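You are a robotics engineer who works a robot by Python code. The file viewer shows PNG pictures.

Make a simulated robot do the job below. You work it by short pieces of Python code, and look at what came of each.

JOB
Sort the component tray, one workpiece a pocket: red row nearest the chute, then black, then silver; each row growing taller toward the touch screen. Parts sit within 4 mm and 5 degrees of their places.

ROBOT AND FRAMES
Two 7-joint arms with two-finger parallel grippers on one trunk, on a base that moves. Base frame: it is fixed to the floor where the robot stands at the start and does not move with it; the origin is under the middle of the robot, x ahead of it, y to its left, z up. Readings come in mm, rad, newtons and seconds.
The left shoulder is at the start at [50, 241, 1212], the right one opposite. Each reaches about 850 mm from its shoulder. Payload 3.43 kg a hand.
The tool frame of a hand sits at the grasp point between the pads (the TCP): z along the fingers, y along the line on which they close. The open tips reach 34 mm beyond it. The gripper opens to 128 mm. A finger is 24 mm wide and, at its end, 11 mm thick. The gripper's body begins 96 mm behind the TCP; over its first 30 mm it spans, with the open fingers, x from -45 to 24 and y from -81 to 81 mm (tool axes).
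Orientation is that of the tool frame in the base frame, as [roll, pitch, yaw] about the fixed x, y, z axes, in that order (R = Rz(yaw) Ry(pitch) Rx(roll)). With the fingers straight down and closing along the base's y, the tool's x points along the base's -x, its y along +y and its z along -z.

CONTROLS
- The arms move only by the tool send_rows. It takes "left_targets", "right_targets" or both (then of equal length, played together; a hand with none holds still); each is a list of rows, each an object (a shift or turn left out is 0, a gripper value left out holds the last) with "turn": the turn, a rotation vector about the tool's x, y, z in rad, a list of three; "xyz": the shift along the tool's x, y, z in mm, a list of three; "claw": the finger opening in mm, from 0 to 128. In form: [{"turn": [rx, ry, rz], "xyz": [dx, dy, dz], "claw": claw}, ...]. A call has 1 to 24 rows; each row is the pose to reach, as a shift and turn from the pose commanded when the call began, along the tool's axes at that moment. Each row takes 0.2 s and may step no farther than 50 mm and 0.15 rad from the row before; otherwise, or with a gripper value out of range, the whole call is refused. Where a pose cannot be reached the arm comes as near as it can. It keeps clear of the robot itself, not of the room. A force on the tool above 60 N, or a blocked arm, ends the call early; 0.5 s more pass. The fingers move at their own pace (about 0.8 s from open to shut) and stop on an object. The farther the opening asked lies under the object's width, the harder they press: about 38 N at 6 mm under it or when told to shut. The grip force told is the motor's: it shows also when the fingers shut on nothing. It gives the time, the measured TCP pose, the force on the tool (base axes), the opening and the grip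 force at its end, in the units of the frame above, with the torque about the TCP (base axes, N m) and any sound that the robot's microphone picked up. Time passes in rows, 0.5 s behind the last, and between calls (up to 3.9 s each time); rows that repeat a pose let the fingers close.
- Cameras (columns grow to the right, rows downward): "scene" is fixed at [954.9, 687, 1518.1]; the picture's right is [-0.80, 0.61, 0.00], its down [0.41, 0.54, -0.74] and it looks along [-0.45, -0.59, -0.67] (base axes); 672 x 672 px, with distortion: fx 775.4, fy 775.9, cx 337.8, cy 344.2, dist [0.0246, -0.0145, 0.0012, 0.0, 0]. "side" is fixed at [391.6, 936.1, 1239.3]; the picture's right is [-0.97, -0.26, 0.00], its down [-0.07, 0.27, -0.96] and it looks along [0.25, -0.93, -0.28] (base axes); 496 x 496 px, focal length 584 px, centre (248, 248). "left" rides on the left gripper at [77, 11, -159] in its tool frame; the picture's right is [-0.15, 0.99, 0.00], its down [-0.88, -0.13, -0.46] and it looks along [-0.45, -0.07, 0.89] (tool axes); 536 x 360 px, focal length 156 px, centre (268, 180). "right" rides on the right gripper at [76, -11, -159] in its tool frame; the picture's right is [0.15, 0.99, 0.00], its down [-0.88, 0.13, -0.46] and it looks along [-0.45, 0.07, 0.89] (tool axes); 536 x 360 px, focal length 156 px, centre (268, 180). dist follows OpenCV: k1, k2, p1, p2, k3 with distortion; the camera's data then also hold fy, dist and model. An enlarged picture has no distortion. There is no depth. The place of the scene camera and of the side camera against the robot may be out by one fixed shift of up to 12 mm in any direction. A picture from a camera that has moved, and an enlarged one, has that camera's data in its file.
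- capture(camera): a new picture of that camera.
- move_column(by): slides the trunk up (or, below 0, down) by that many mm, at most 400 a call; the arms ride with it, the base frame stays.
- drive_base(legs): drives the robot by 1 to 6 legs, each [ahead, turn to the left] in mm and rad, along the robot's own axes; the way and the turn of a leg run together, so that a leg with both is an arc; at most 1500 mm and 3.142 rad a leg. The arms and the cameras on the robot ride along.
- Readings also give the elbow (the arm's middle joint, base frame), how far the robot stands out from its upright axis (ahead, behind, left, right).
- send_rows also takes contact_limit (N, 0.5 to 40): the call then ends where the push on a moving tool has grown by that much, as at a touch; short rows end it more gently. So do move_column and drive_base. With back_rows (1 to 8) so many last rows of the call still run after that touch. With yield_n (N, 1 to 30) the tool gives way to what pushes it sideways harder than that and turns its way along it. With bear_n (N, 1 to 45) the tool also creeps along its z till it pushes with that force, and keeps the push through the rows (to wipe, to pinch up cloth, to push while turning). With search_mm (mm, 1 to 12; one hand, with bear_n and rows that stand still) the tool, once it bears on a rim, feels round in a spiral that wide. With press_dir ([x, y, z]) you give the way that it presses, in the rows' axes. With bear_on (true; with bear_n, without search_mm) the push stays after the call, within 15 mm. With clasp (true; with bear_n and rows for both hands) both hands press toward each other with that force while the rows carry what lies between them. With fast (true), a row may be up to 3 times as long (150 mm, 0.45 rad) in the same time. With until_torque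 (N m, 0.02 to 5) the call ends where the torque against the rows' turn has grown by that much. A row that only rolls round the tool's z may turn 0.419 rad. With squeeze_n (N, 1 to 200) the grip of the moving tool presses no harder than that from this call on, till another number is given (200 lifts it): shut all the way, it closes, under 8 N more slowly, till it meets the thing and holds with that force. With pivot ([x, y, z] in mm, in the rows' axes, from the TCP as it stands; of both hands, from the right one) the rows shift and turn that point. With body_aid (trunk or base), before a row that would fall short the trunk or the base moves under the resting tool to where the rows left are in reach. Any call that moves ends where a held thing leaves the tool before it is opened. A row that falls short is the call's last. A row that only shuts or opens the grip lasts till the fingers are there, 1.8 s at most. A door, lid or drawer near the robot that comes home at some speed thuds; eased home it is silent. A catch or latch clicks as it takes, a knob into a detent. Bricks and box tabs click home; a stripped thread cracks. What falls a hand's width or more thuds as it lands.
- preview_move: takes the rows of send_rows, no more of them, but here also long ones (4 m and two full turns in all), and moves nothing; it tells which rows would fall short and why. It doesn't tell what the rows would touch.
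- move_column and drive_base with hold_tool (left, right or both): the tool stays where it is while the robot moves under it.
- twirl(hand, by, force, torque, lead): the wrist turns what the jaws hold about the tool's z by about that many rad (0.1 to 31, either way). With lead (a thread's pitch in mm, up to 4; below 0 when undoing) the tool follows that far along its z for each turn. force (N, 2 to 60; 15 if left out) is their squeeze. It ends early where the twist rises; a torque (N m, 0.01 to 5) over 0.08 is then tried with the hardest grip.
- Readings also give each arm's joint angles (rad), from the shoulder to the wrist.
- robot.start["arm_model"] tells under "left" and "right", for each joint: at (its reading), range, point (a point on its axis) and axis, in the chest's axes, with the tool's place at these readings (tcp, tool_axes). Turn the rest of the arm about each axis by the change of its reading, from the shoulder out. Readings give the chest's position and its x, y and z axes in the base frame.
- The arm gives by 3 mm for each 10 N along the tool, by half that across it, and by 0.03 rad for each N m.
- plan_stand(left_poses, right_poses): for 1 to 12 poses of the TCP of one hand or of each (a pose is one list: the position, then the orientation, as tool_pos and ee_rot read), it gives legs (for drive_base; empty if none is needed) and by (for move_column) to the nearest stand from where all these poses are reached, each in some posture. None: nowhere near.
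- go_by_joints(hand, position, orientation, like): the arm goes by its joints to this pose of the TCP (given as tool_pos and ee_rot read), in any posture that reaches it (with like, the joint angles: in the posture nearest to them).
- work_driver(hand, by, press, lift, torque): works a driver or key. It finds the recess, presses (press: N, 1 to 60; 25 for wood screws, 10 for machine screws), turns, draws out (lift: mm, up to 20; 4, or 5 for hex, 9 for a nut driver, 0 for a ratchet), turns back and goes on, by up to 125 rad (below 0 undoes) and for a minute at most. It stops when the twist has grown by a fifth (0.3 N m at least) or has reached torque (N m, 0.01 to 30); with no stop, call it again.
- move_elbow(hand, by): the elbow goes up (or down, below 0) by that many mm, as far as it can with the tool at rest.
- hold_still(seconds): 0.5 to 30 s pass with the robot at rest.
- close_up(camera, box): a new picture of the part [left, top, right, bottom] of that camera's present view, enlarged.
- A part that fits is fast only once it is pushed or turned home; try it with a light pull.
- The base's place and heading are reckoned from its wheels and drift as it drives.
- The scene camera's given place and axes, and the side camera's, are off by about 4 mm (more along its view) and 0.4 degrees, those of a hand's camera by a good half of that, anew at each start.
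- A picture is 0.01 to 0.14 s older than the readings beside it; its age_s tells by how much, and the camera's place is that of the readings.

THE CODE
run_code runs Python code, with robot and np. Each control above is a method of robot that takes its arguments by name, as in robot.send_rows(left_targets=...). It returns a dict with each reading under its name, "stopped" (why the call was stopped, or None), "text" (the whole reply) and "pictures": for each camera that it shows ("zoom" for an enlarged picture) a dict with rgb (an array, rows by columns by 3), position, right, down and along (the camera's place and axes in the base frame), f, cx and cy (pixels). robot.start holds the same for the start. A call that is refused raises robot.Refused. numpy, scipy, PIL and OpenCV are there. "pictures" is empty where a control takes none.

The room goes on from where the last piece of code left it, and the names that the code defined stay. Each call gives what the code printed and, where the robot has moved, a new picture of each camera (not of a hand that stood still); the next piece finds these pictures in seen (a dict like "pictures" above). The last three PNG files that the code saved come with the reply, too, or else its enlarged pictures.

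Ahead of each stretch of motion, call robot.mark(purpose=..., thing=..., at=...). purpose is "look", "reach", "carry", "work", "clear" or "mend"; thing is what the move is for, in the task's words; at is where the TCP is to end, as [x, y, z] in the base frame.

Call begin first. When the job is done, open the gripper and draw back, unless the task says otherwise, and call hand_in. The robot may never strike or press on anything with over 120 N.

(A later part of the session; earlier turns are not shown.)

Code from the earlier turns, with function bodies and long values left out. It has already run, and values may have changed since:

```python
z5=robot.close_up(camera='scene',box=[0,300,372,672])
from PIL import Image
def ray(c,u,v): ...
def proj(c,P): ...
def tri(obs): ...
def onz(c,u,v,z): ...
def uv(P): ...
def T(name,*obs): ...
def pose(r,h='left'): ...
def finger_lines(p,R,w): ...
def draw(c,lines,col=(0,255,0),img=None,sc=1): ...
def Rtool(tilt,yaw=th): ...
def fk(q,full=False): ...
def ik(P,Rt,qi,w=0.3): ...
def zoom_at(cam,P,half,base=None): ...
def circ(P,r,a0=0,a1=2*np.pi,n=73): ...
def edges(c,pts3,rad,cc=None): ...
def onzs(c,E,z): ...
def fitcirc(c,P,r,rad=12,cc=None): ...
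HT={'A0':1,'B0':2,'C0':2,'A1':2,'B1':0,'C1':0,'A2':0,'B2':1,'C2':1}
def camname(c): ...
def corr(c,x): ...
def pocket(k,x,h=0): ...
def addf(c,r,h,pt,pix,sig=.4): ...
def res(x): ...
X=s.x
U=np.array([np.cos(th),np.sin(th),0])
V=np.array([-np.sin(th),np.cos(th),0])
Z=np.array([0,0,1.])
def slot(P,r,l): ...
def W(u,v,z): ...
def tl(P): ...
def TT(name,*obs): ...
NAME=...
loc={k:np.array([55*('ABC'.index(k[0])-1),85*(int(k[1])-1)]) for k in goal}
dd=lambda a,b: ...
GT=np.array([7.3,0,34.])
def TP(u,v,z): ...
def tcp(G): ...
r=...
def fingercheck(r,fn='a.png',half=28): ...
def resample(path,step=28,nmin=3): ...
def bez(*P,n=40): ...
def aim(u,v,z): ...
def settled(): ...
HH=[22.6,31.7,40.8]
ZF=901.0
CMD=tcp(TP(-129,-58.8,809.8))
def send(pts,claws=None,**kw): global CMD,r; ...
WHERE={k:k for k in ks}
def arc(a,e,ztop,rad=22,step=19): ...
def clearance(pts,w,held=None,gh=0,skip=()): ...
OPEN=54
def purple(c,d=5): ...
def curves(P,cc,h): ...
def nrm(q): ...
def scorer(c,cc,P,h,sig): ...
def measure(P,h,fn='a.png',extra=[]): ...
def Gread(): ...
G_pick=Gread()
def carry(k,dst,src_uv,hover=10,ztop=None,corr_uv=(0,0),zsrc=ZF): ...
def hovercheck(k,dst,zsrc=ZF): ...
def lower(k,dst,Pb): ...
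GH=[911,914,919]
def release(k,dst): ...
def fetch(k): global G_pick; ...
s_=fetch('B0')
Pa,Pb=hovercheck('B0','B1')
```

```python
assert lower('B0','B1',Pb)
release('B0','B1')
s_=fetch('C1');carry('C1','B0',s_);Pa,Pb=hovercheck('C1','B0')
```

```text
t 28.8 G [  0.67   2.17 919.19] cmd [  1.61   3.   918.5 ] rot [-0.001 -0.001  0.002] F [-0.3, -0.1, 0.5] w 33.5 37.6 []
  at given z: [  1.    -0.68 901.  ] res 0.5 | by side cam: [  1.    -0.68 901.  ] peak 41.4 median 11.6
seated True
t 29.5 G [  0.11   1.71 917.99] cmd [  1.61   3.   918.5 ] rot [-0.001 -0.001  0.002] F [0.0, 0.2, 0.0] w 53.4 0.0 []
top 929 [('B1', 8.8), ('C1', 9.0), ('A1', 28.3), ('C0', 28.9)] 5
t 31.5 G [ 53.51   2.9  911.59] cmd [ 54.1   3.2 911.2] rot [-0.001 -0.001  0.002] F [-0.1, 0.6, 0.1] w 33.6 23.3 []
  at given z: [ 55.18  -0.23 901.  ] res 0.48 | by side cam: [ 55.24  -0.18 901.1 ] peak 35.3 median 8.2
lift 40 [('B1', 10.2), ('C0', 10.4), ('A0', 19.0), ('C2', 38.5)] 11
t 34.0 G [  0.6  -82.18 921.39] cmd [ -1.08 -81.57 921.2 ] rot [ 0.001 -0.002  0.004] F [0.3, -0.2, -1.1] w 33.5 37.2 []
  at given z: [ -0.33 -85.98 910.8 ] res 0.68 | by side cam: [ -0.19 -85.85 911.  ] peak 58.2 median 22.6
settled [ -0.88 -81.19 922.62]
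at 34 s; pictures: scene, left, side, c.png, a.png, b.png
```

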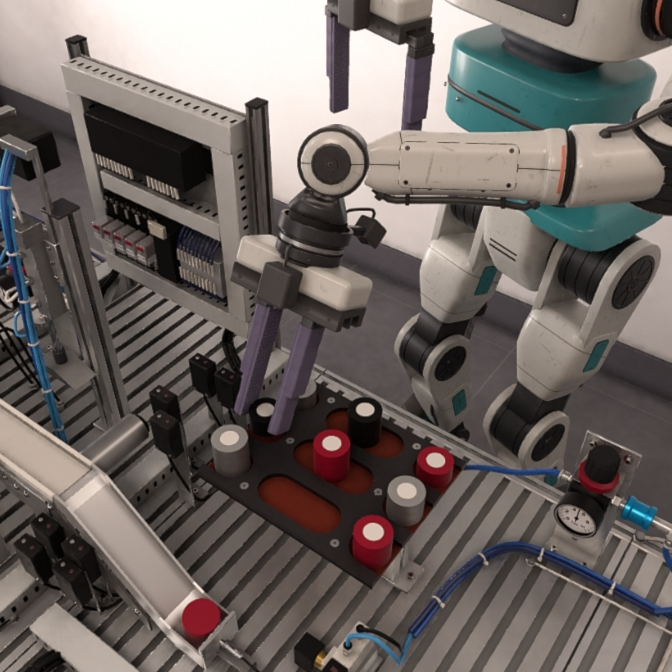

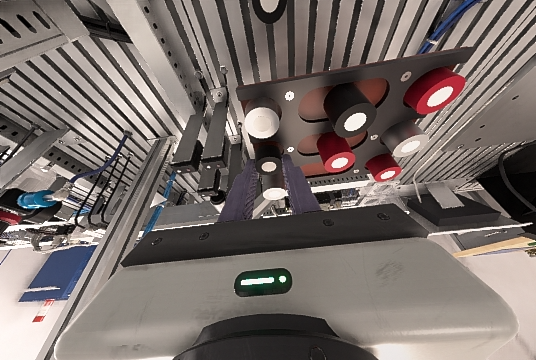

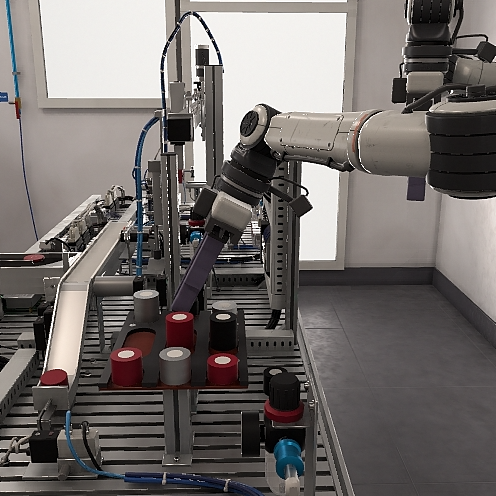

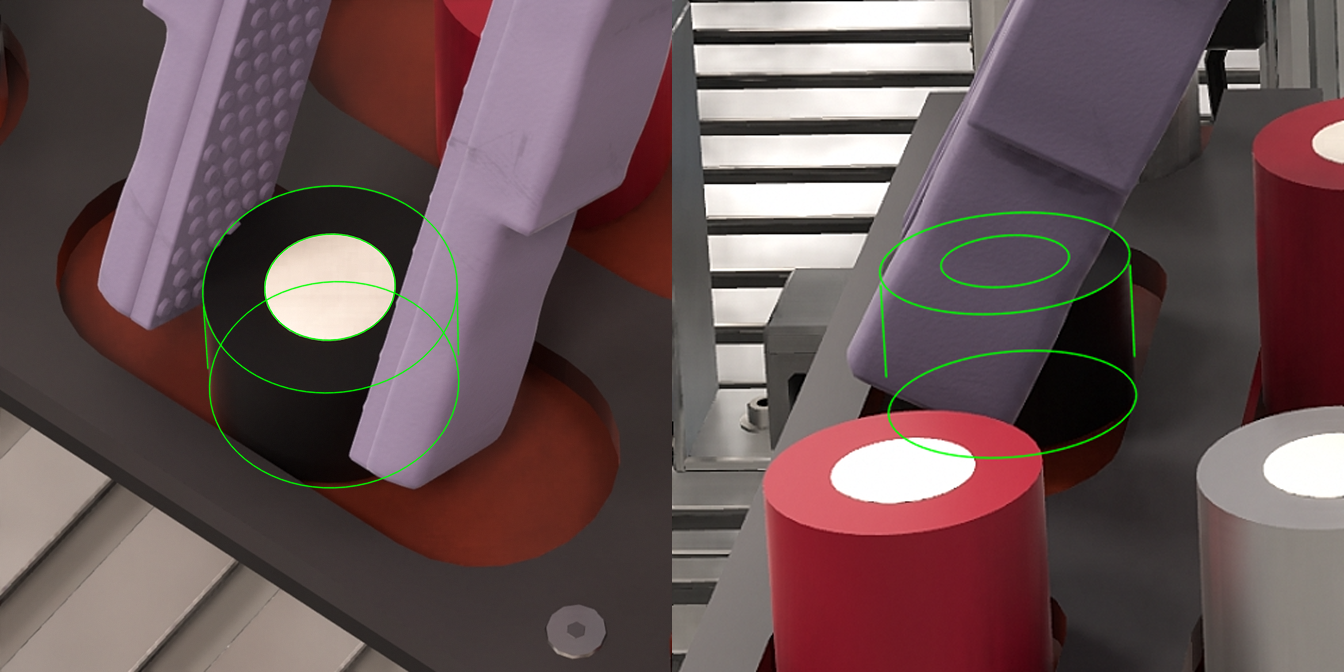

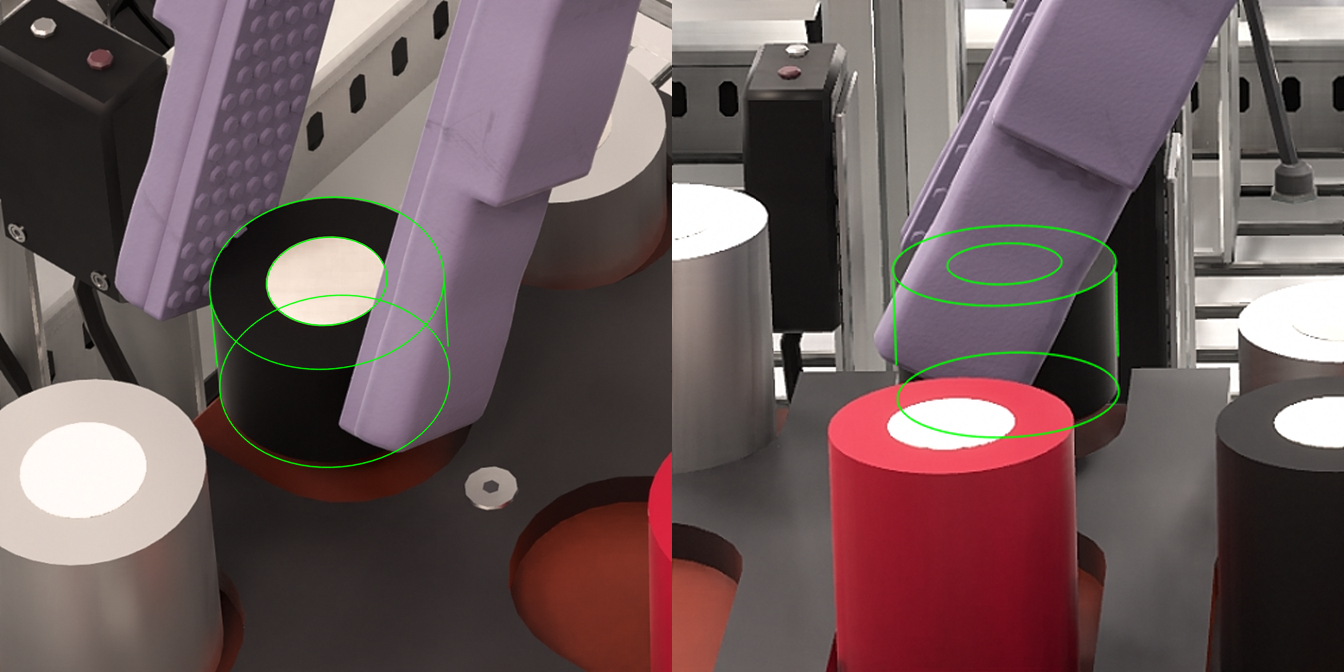

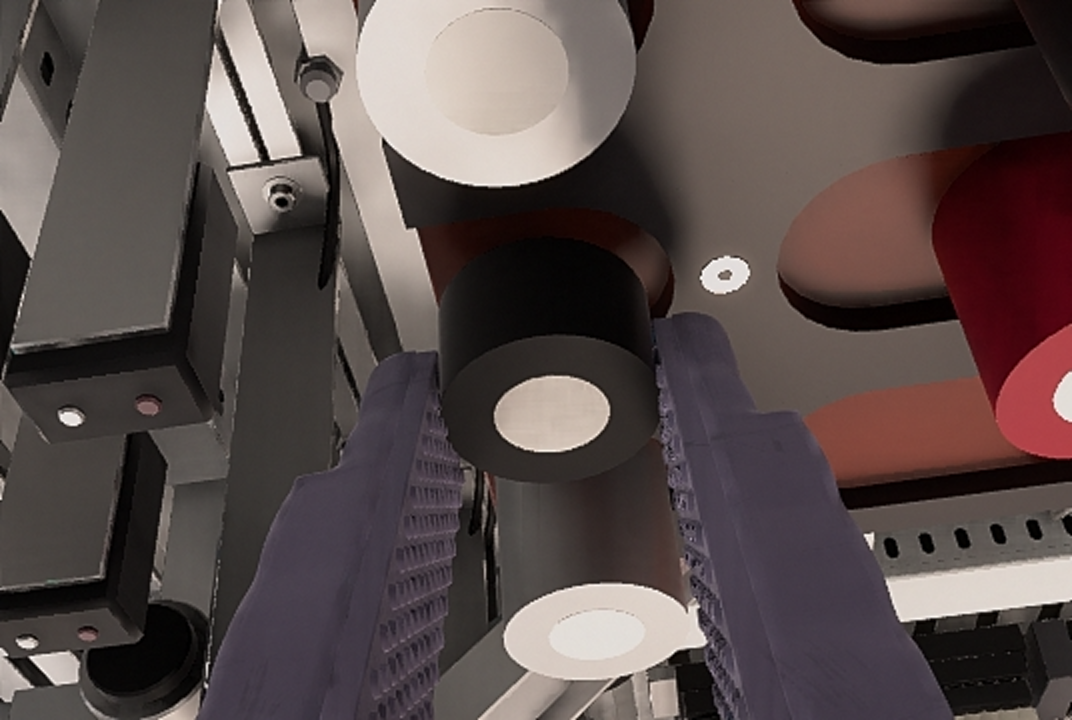

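```python
def lower(k,dst,Pb,gain=.55):
    h=HH[HT[k]];t=tl(Pb);d=loc[dst]-t[:2];dz=t[2]-h-ZF+0.4
    assert np.abs(d).max()<3.5 and 7<dz<15,(d,dz)
    a=CMD+(U*d[0]+V*d[1])*gain
    send([a-Z*1.5,a-Z*(dz*.45),a-Z*(dz*.8),a-Z*dz],contact_limit=5)
    Pa,Pb=measure(TP(*loc[dst],ZF+h),h,fn='d.png')
    ok=abs(Pb[2]-h-ZF)<1.2 and np.abs(tl(Pa)[:2]-loc[dst]).max()<1.8
    print('seated',ok);return ok
sv=[tl(onz(corr(z5['pictures']['zoom'],X),*p_,934)) for p_ in[(318,220),(298,232)]];print(sv);assert max(a[1] for a in sv)<-130
assert lower('C1','B0',Pb)
release('C1','B0')
OFF=np.array([0.9,-3.6,-0.2])
s_=fetch('C0');carry('C0','C1',s_);Pa,Pb=hovercheck('C0','C1')
```

```text
[array([  65.44, -147.58,  934.  ]), array([  78.35, -150.13,  934.  ])]
t 35.1 G [ -1.9  -80.07 910.39] cmd [ -0.98 -81.1  910.8 ] rot [ 0.    -0.002  0.004] F [-0.1, 0.0, -0.4] w 33.5 36.6 []
  at given z: [ -1.1  -84.74 901.  ] res 0.71 | by side cam: [ -0.97 -84.62 901.2 ] peak 49.4 median 19.1
seated True
t 35.9 G [ -1.99 -80.04 910.39] cmd [ -0.98 -81.1  910.8 ] rot [ 0.    -0.002  0.004] F [0.2, -0.9, 0.5] w 54.5 0.1 []
top 929 [('B0', 8.7), ('C0', 8.9), ('B1', 28.7), ('A0', 30.1)] 5
t 38.0 G [ 52.32 -81.74 917.89] cmd [ 54.1 -81.4 919.2] rot [-0.002 -0.001  0.003] F [1.0, -0.5, 0.4] w 33.8 21.8 []
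  at given z: [ 54.96 -86.74 901.  ] res 0.43 | by side cam: [ 54.96 -86.74 901.  ] peak 85.1 median 19.7
lift 30 [('B0', 19.1), ('B1', 19.2), ('C2', 36.8), ('B2', 52.3)] 9
t 40.2 G [ 57.12   5.16 927.79] cmd [ 54.14   5.34 929.2 ] rot [-0.002  0.002  0.001] F [0.7, -0.3, -1.4] w 33.8 37.0 []
  at given z: [ 58.04   1.38 910.9 ] res 0.53 | by side cam: [ 58.64   1.89 911.9 ] peak 37.2 median 11.1
settled [ 56.73   5.6  929.59]
at 40 s; pictures: scene, left, side, c.png, a.png, b.png
```

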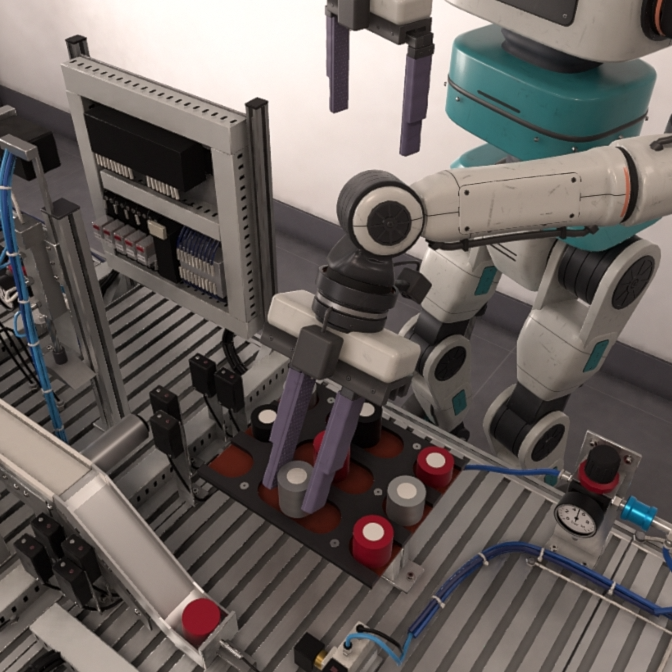

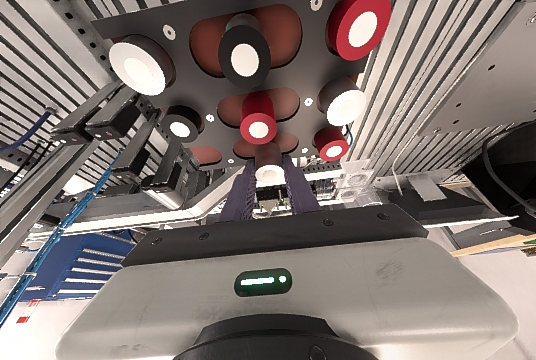

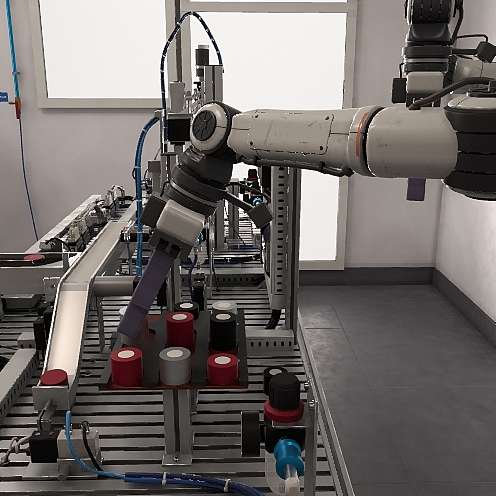

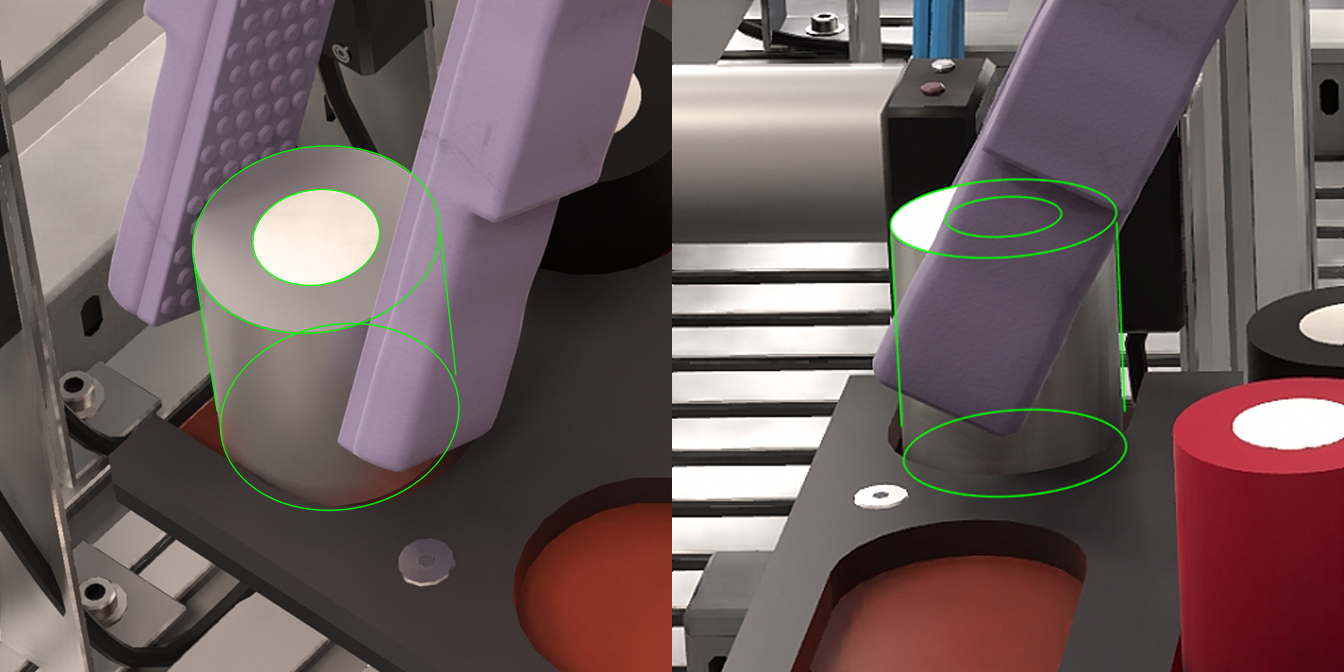

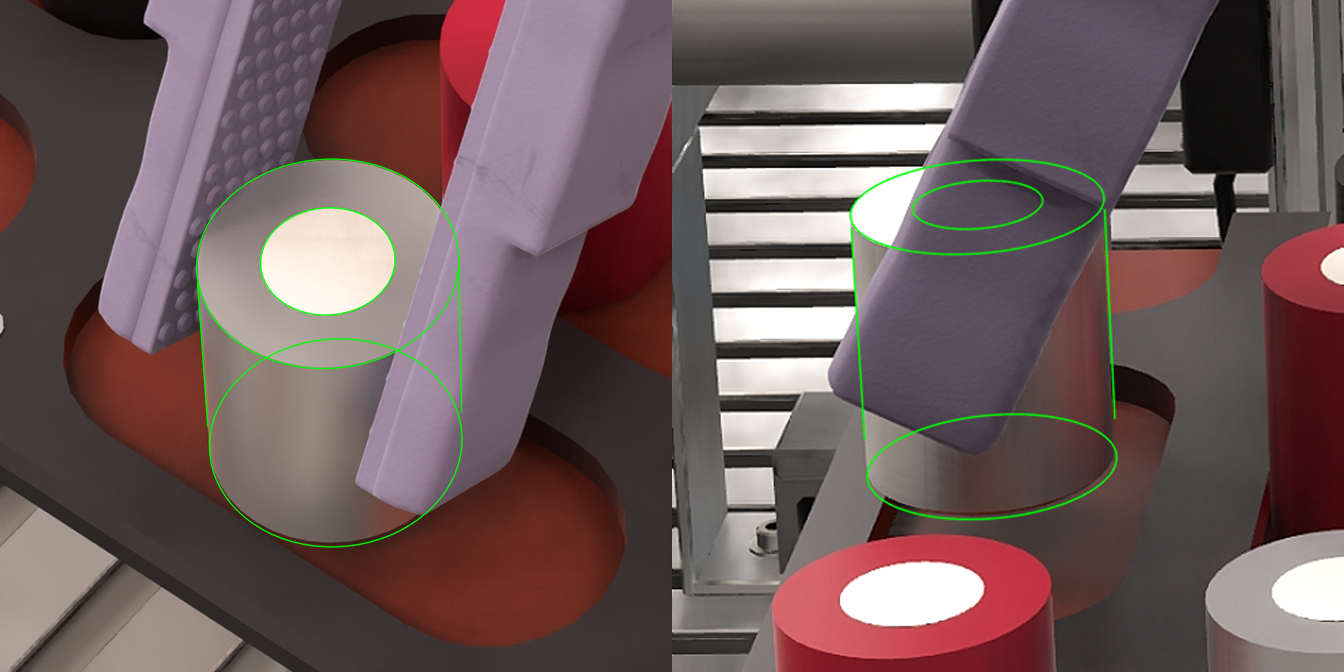

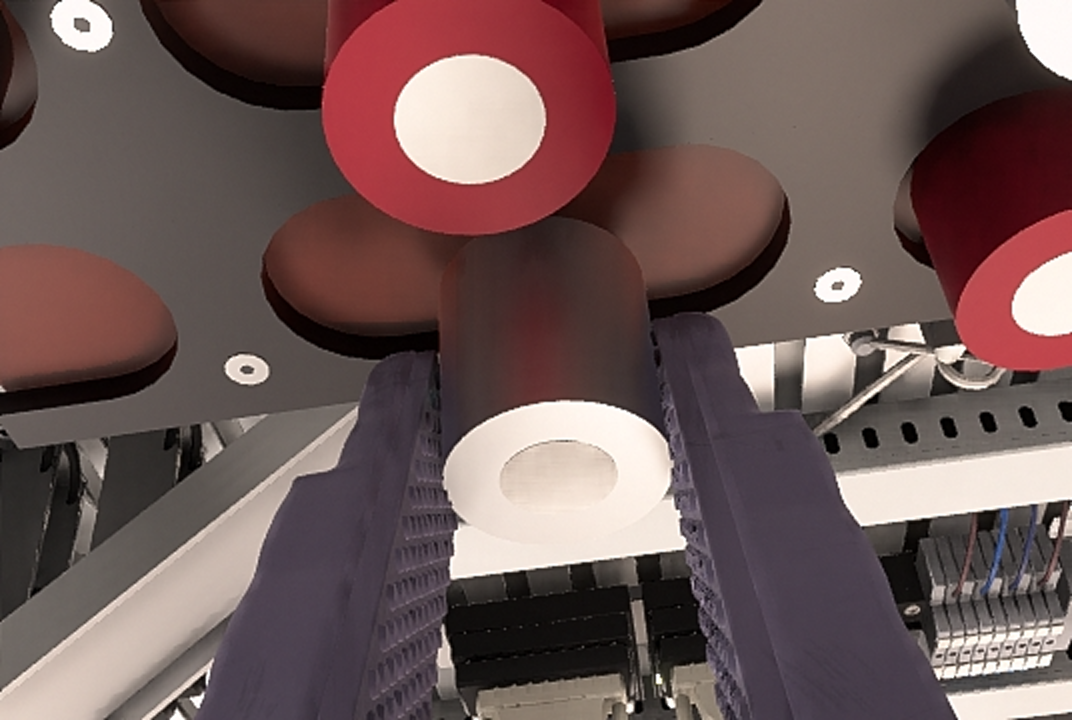

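```python
def nudge(k,dst,Pb,gain=.65,zb=909):
    h=HH[HT[k]];t=tl(Pb);d=loc[dst]-t[:2];dz=max(0,t[2]-h-zb)
    a=CMD+(U*d[0]+V*d[1])*gain
    send([a-Z*dz*.5,a-Z*dz]);return hovercheck(k,dst)
Pa,Pb=nudge('C0','C1',Pb)
```

```text
t 41.0 G [ 53.53   3.31 925.79] cmd [ 51.77   4.11 926.3 ] rot [-0.002  0.002  0.001] F [-0.1, -0.7, -0.5] w 33.8 37.8 []
  at given z: [ 55.71   0.76 908.9 ] res 0.67 | by side cam: [ 55.59   0.66 908.7 ] peak 40.9 median 9.6
settled [ 51.9    4.38 926.77]
at 41 s; pictures: scene, left, side, a.png, b.png
```

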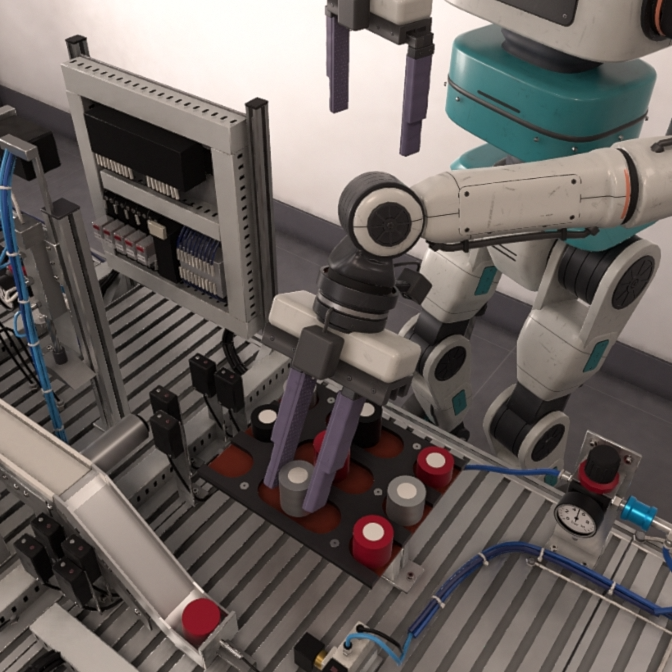

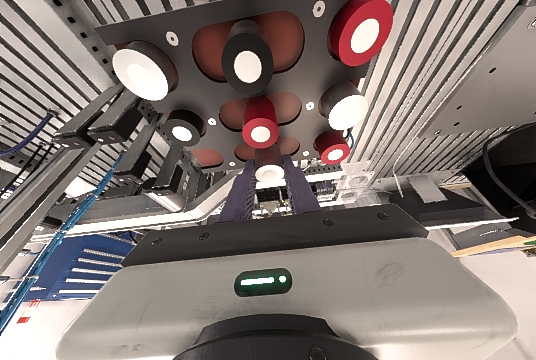

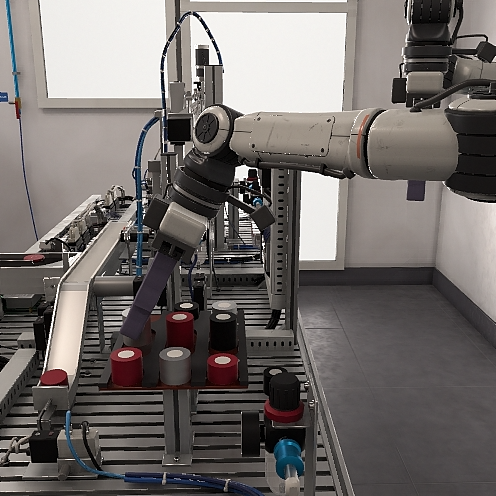

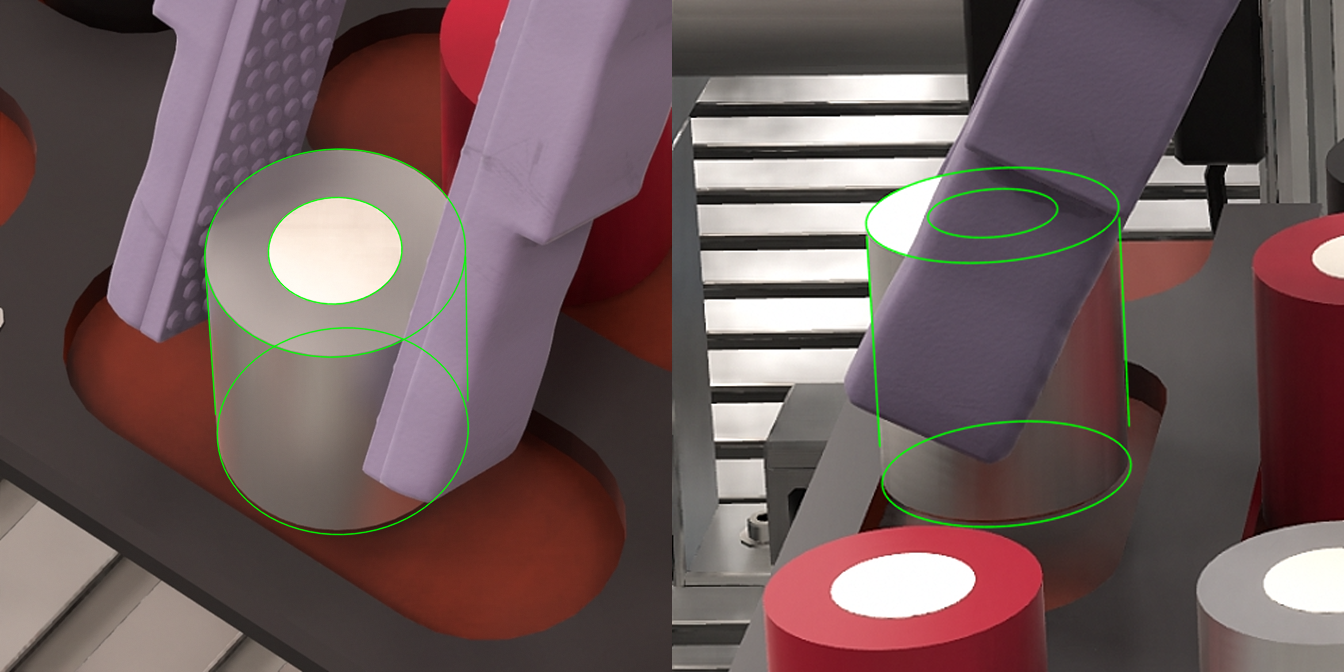

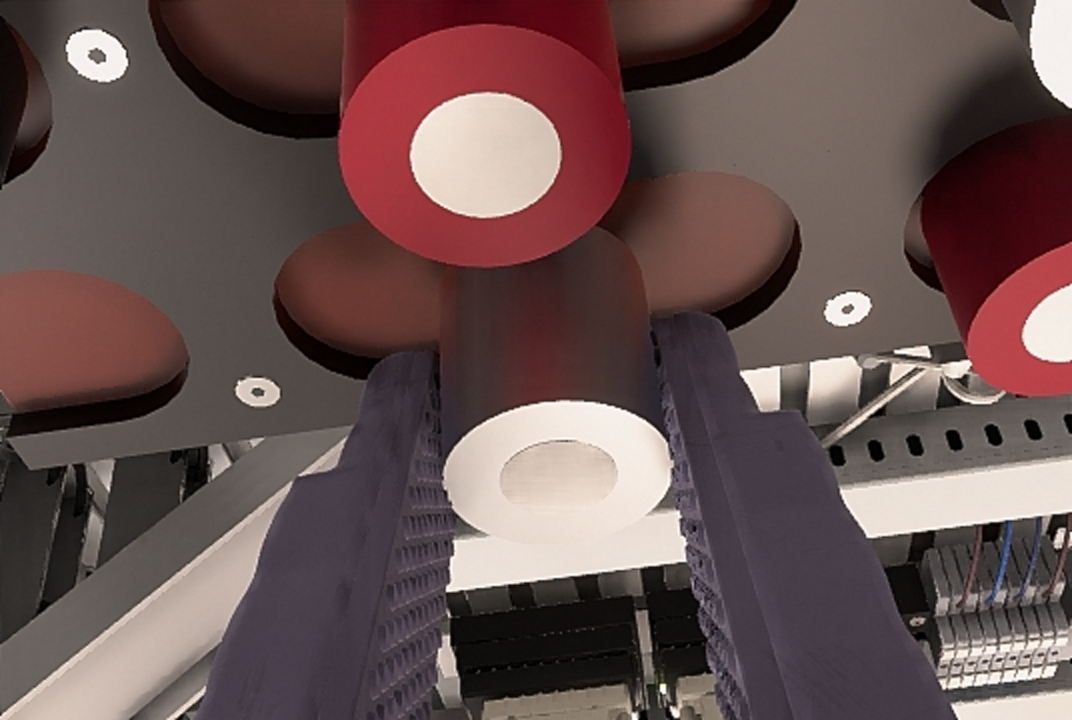

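```python
def put(k,dst):
    Pa,Pb=hovercheck(k,dst,ZS);d=tl(Pb)[:2]-loc[dst]
    assert np.linalg.norm(Pa-Pb)<3.2,'unsure'
    assert abs(d[0])<1.7,'needs a nudge'
    assert lower(k,dst,Pb)
    release(k,dst)
ZS=ZF
put('C0','C1')
OFF=np.array([0.9,-2.6,-0.5])
s_=fetch('A2');carry('A2','C0',s_,corr_uv=(-.5,1.2))
```

```text
at given z: [ 55.71   0.75 908.9 ] res 0.65 | by side cam: [ 55.59   0.65 908.7 ] peak 41.0 median 9.7
settled [ 51.9    4.38 926.77]
t 42.3 G [ 52.24   2.13 918.59] cmd [ 51.45   3.75 918.2 ] rot [-0.001 -0.     0.002] F [0.4, -0.2, -0.7] w 33.8 37.1 []
  at given z: [ 53.42  -0.73 901.  ] res 0.51 | by side cam: [ 53.96  -0.28 901.9 ] peak 45.4 median 11.6
seated True
t 43.1 G [ 52.06   1.87 918.49] cmd [ 51.45   3.75 918.2 ] rot [-0.001 -0.     0.   ] F [-0.9, 0.0, -0.2] w 53.8 0.1 []
top 968 [('C1', 7.5), ('A2', 8.9), ('B1', 22.4), ('A1', 27.1)] 13
t 46.7 G [-55.86  87.54 911.99] cmd [-55.9  87.6 911.5] rot [-0.001  0.002  0.002] F [-0.4, 0.8, -0.5] w 34.0 22.5 []
  at given z: [-54.79  86.04 901.  ] res 0.57 | by side cam: [-54.86  86.01 900.9 ] peak 56.8 median 12.7
lift 58 [('B1', 16.1), ('B0', 18.2), ('B2', 18.9), ('A1', 19.0)] 18
t 50.8 G [ 53.94 -82.95 920.89] cmd [ 53.39 -82.24 921.5 ] rot [ 0.001 -0.001  0.001] F [0.0, -0.1, 0.2] w 33.1 37.5 []
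at 51 s; pictures: scene, left, side, b.png, d.png, c.png
```

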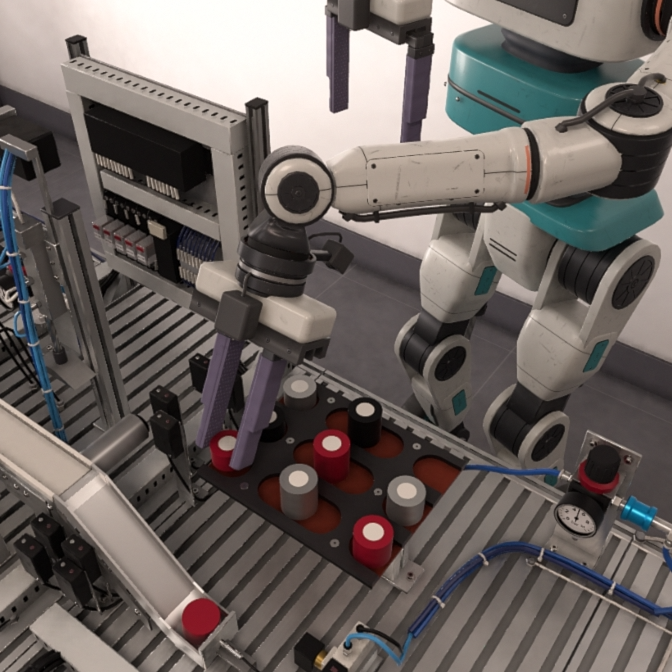

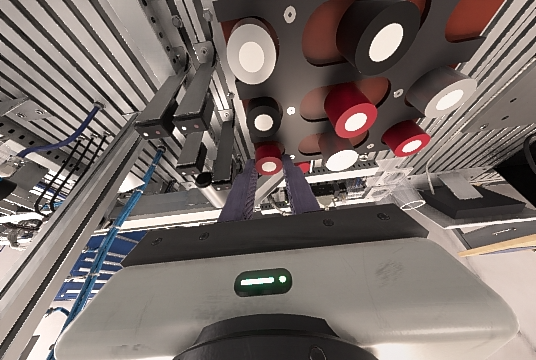

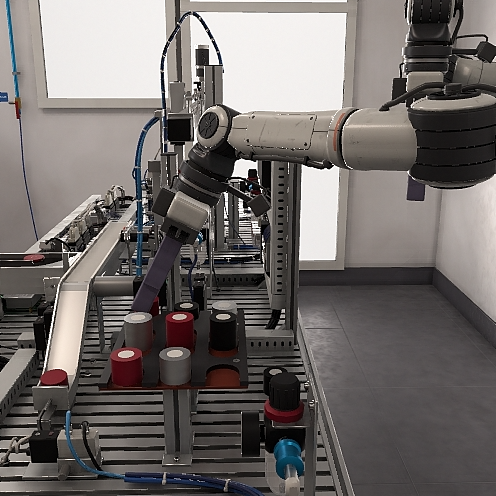

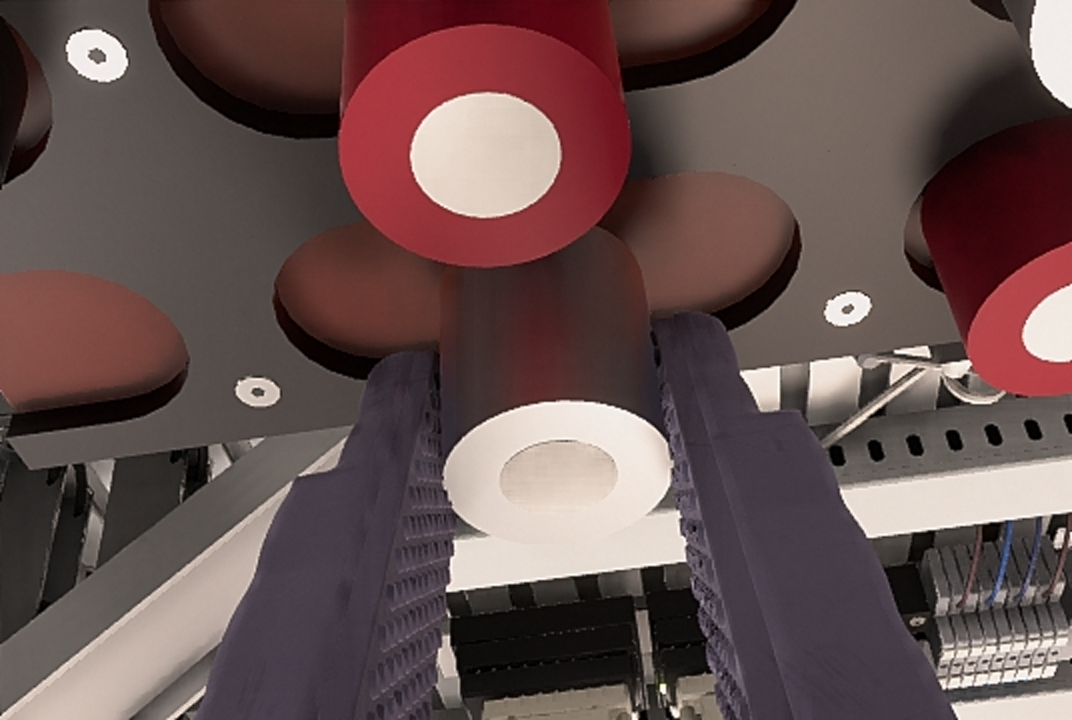

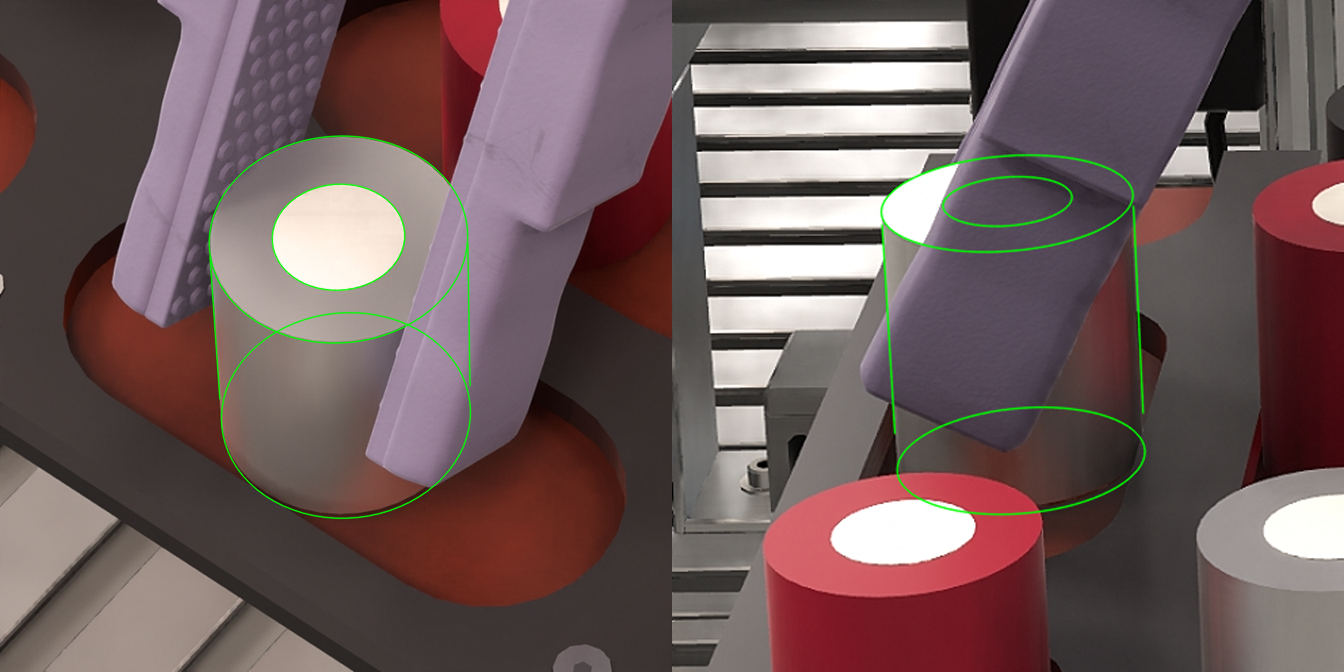

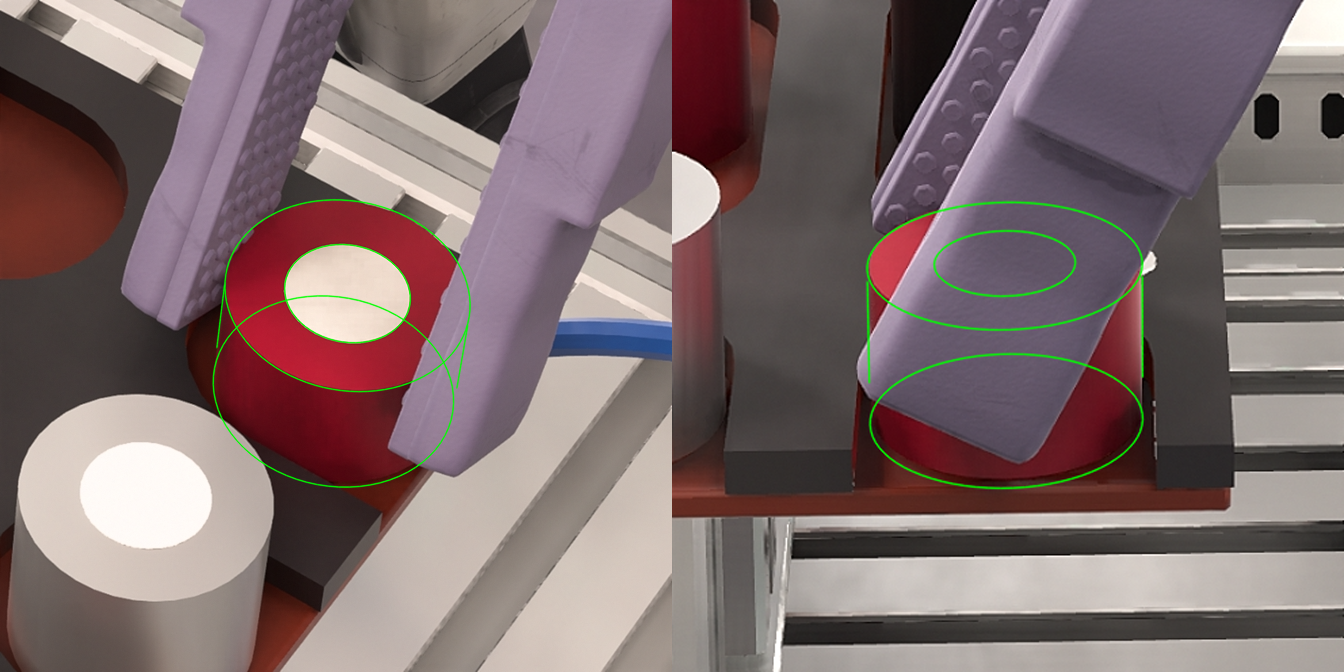

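```python
Pa,Pb=hovercheck('A2','C0')
```

```text
at given z: [ 55.27 -87.88 909.9 ] res 0.55 | by side cam: [ 55.73 -87.36 910.7 ] peak 56.2 median 11.9
settled [ 54.93 -82.08 922.7 ]
at 51 s; pictures: a.png, b.png
```

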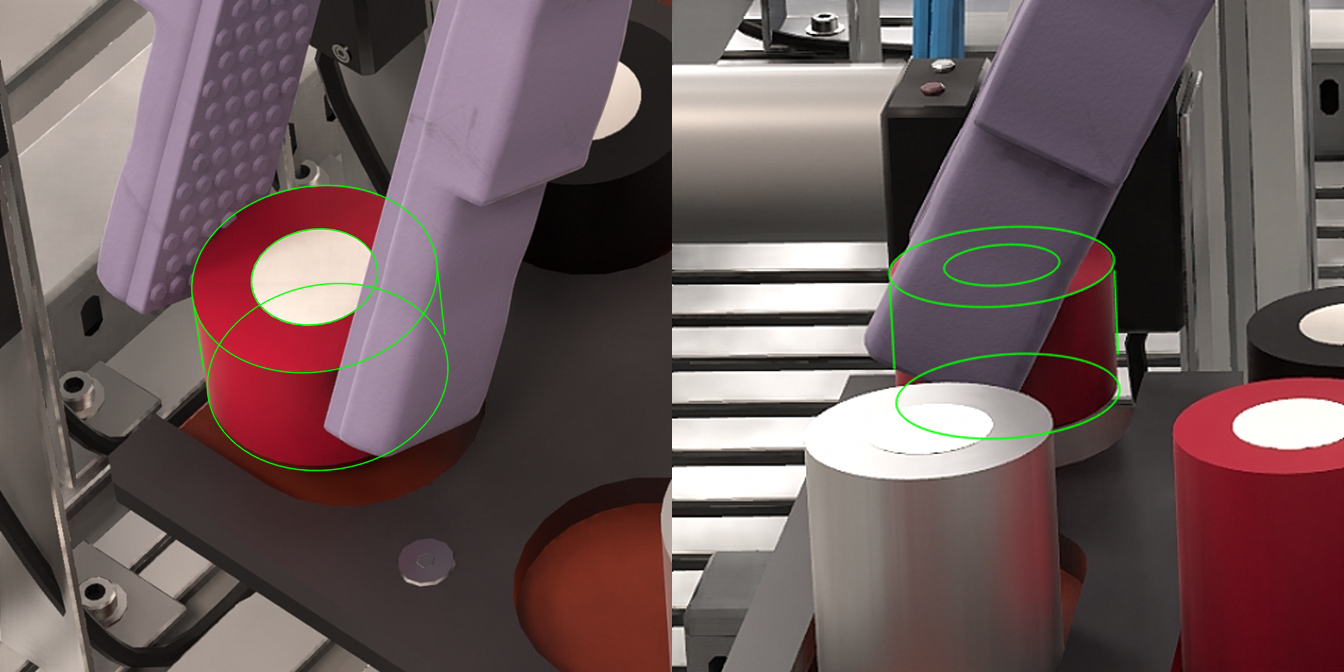

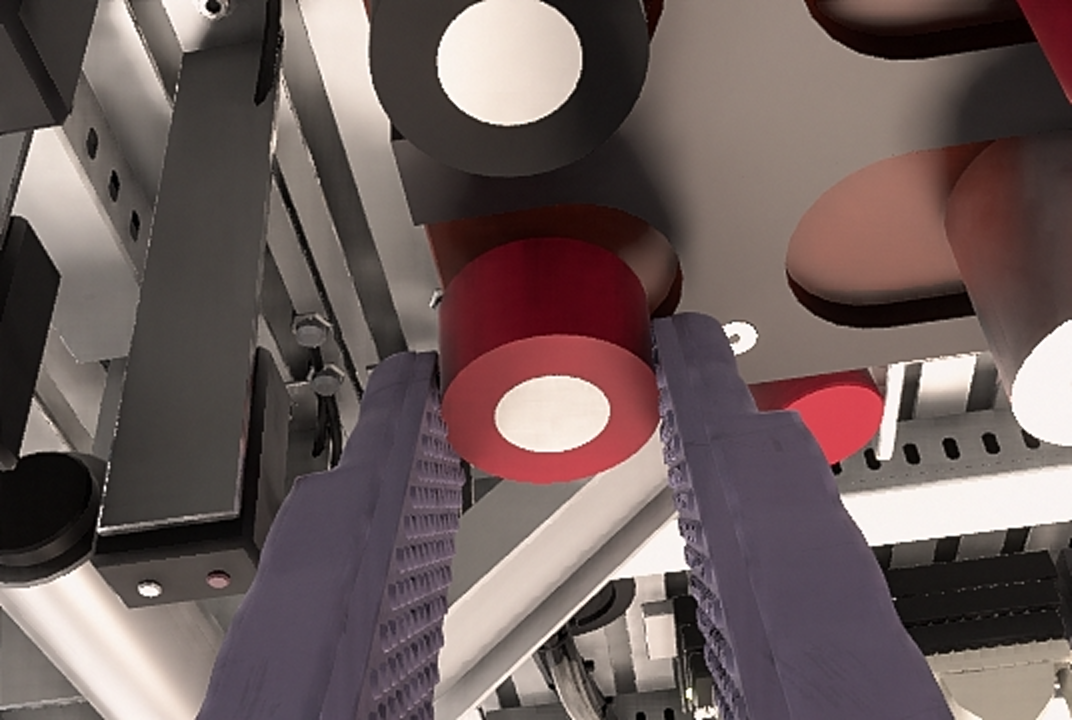

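```python
def lower(k,dst,Pb,gain=(.4,.8)):
    h=HH[HT[k]];t=tl(Pb);d=loc[dst]-t[:2];dz=t[2]-h-ZF+0.7
    assert np.abs(d).max()<3.5 and 7<dz<15,(d,dz)
    a=CMD+U*d[0]*gain[0]+V*d[1]*gain[1]
    send([a-Z*1.5,a-Z*(dz*.45),a-Z*(dz*.8),a-Z*dz],contact_limit=5)
    Pa,Pb=measure(TP(*loc[dst],ZF+h),h,fn='d.png')
    ok=abs(Pb[2]-h-ZF)<1.2 and np.abs(tl(Pa)[:2]-loc[dst]).max()<1.8
    print('seated',ok);return ok
def offv(l): return -3.2+.0115*loc[l][1]-.012*loc[l][0]
def move(k,dst):
    global OFF
    src=WHERE[k];OFF=np.array([1.0,offv(src),-0.3])
    s_=fetch(k);carry(k,dst,s_,corr_uv=(0,offv(src)-offv(dst)))
    return hovercheck(k,dst)
assert lower('A2','C0',Pb,(.2,.85))
release('A2','C0')
Pa,Pb=move('C0','A2')
```

```text
t 51.9 G [ 51.86 -81.18 912.49] cmd [ 53.24 -80.23 911.1 ] rot [ 0.001 -0.001  0.001] F [0.2, -1.2, -0.3] w 33.1 36.9 []
  at given z: [ 54.49 -84.53 901.  ] res 0.6 | by side cam: [ 54.61 -84.4  901.2 ] peak 49.2 median 20.6
seated True
t 52.8 G [ 52.71 -80.08 911.89] cmd [ 53.24 -80.23 911.1 ] rot [ 0.001 -0.001  0.001] F [-0.1, 0.4, 0.3] w 54.7 0.1 []
top 968 [('C1', 6.7), ('C0', 8.1), ('B1', 27.1), ('C2', 29.0)] 10
t 55.7 G [ 54.48   4.38 918.29] cmd [ 54.     3.86 919.3 ] rot [ 0.001 -0.001  0.001] F [0.1, 1.1, -0.2] w 34.1 21.4 []
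  at given z: [ 53.81   0.87 901.  ] res 0.64 | by side cam: [ 53.81   0.87 901.  ] peak 40.5 median 10.5
lift 58 [('B1', 14.9), ('B2', 17.0), ('A1', 35.0), ('C2', 38.5)] 15
t 59.0 G [-55.26  85.37 929.99] cmd [-54.81  85.69 929.3 ] rot [-0.    -0.001  0.001] F [0.4, -0.1, -1.8] w 34.2 37.2 []
  at given z: [-54.3   84.52 912.7 ] res 0.95 | by side cam: [-55.49  83.98 911.2 ] peak 52.4 median 6.2
settled [-55.27  85.95 928.32]
at 59 s; pictures: scene, left, side, c.png, a.png, b.png
```

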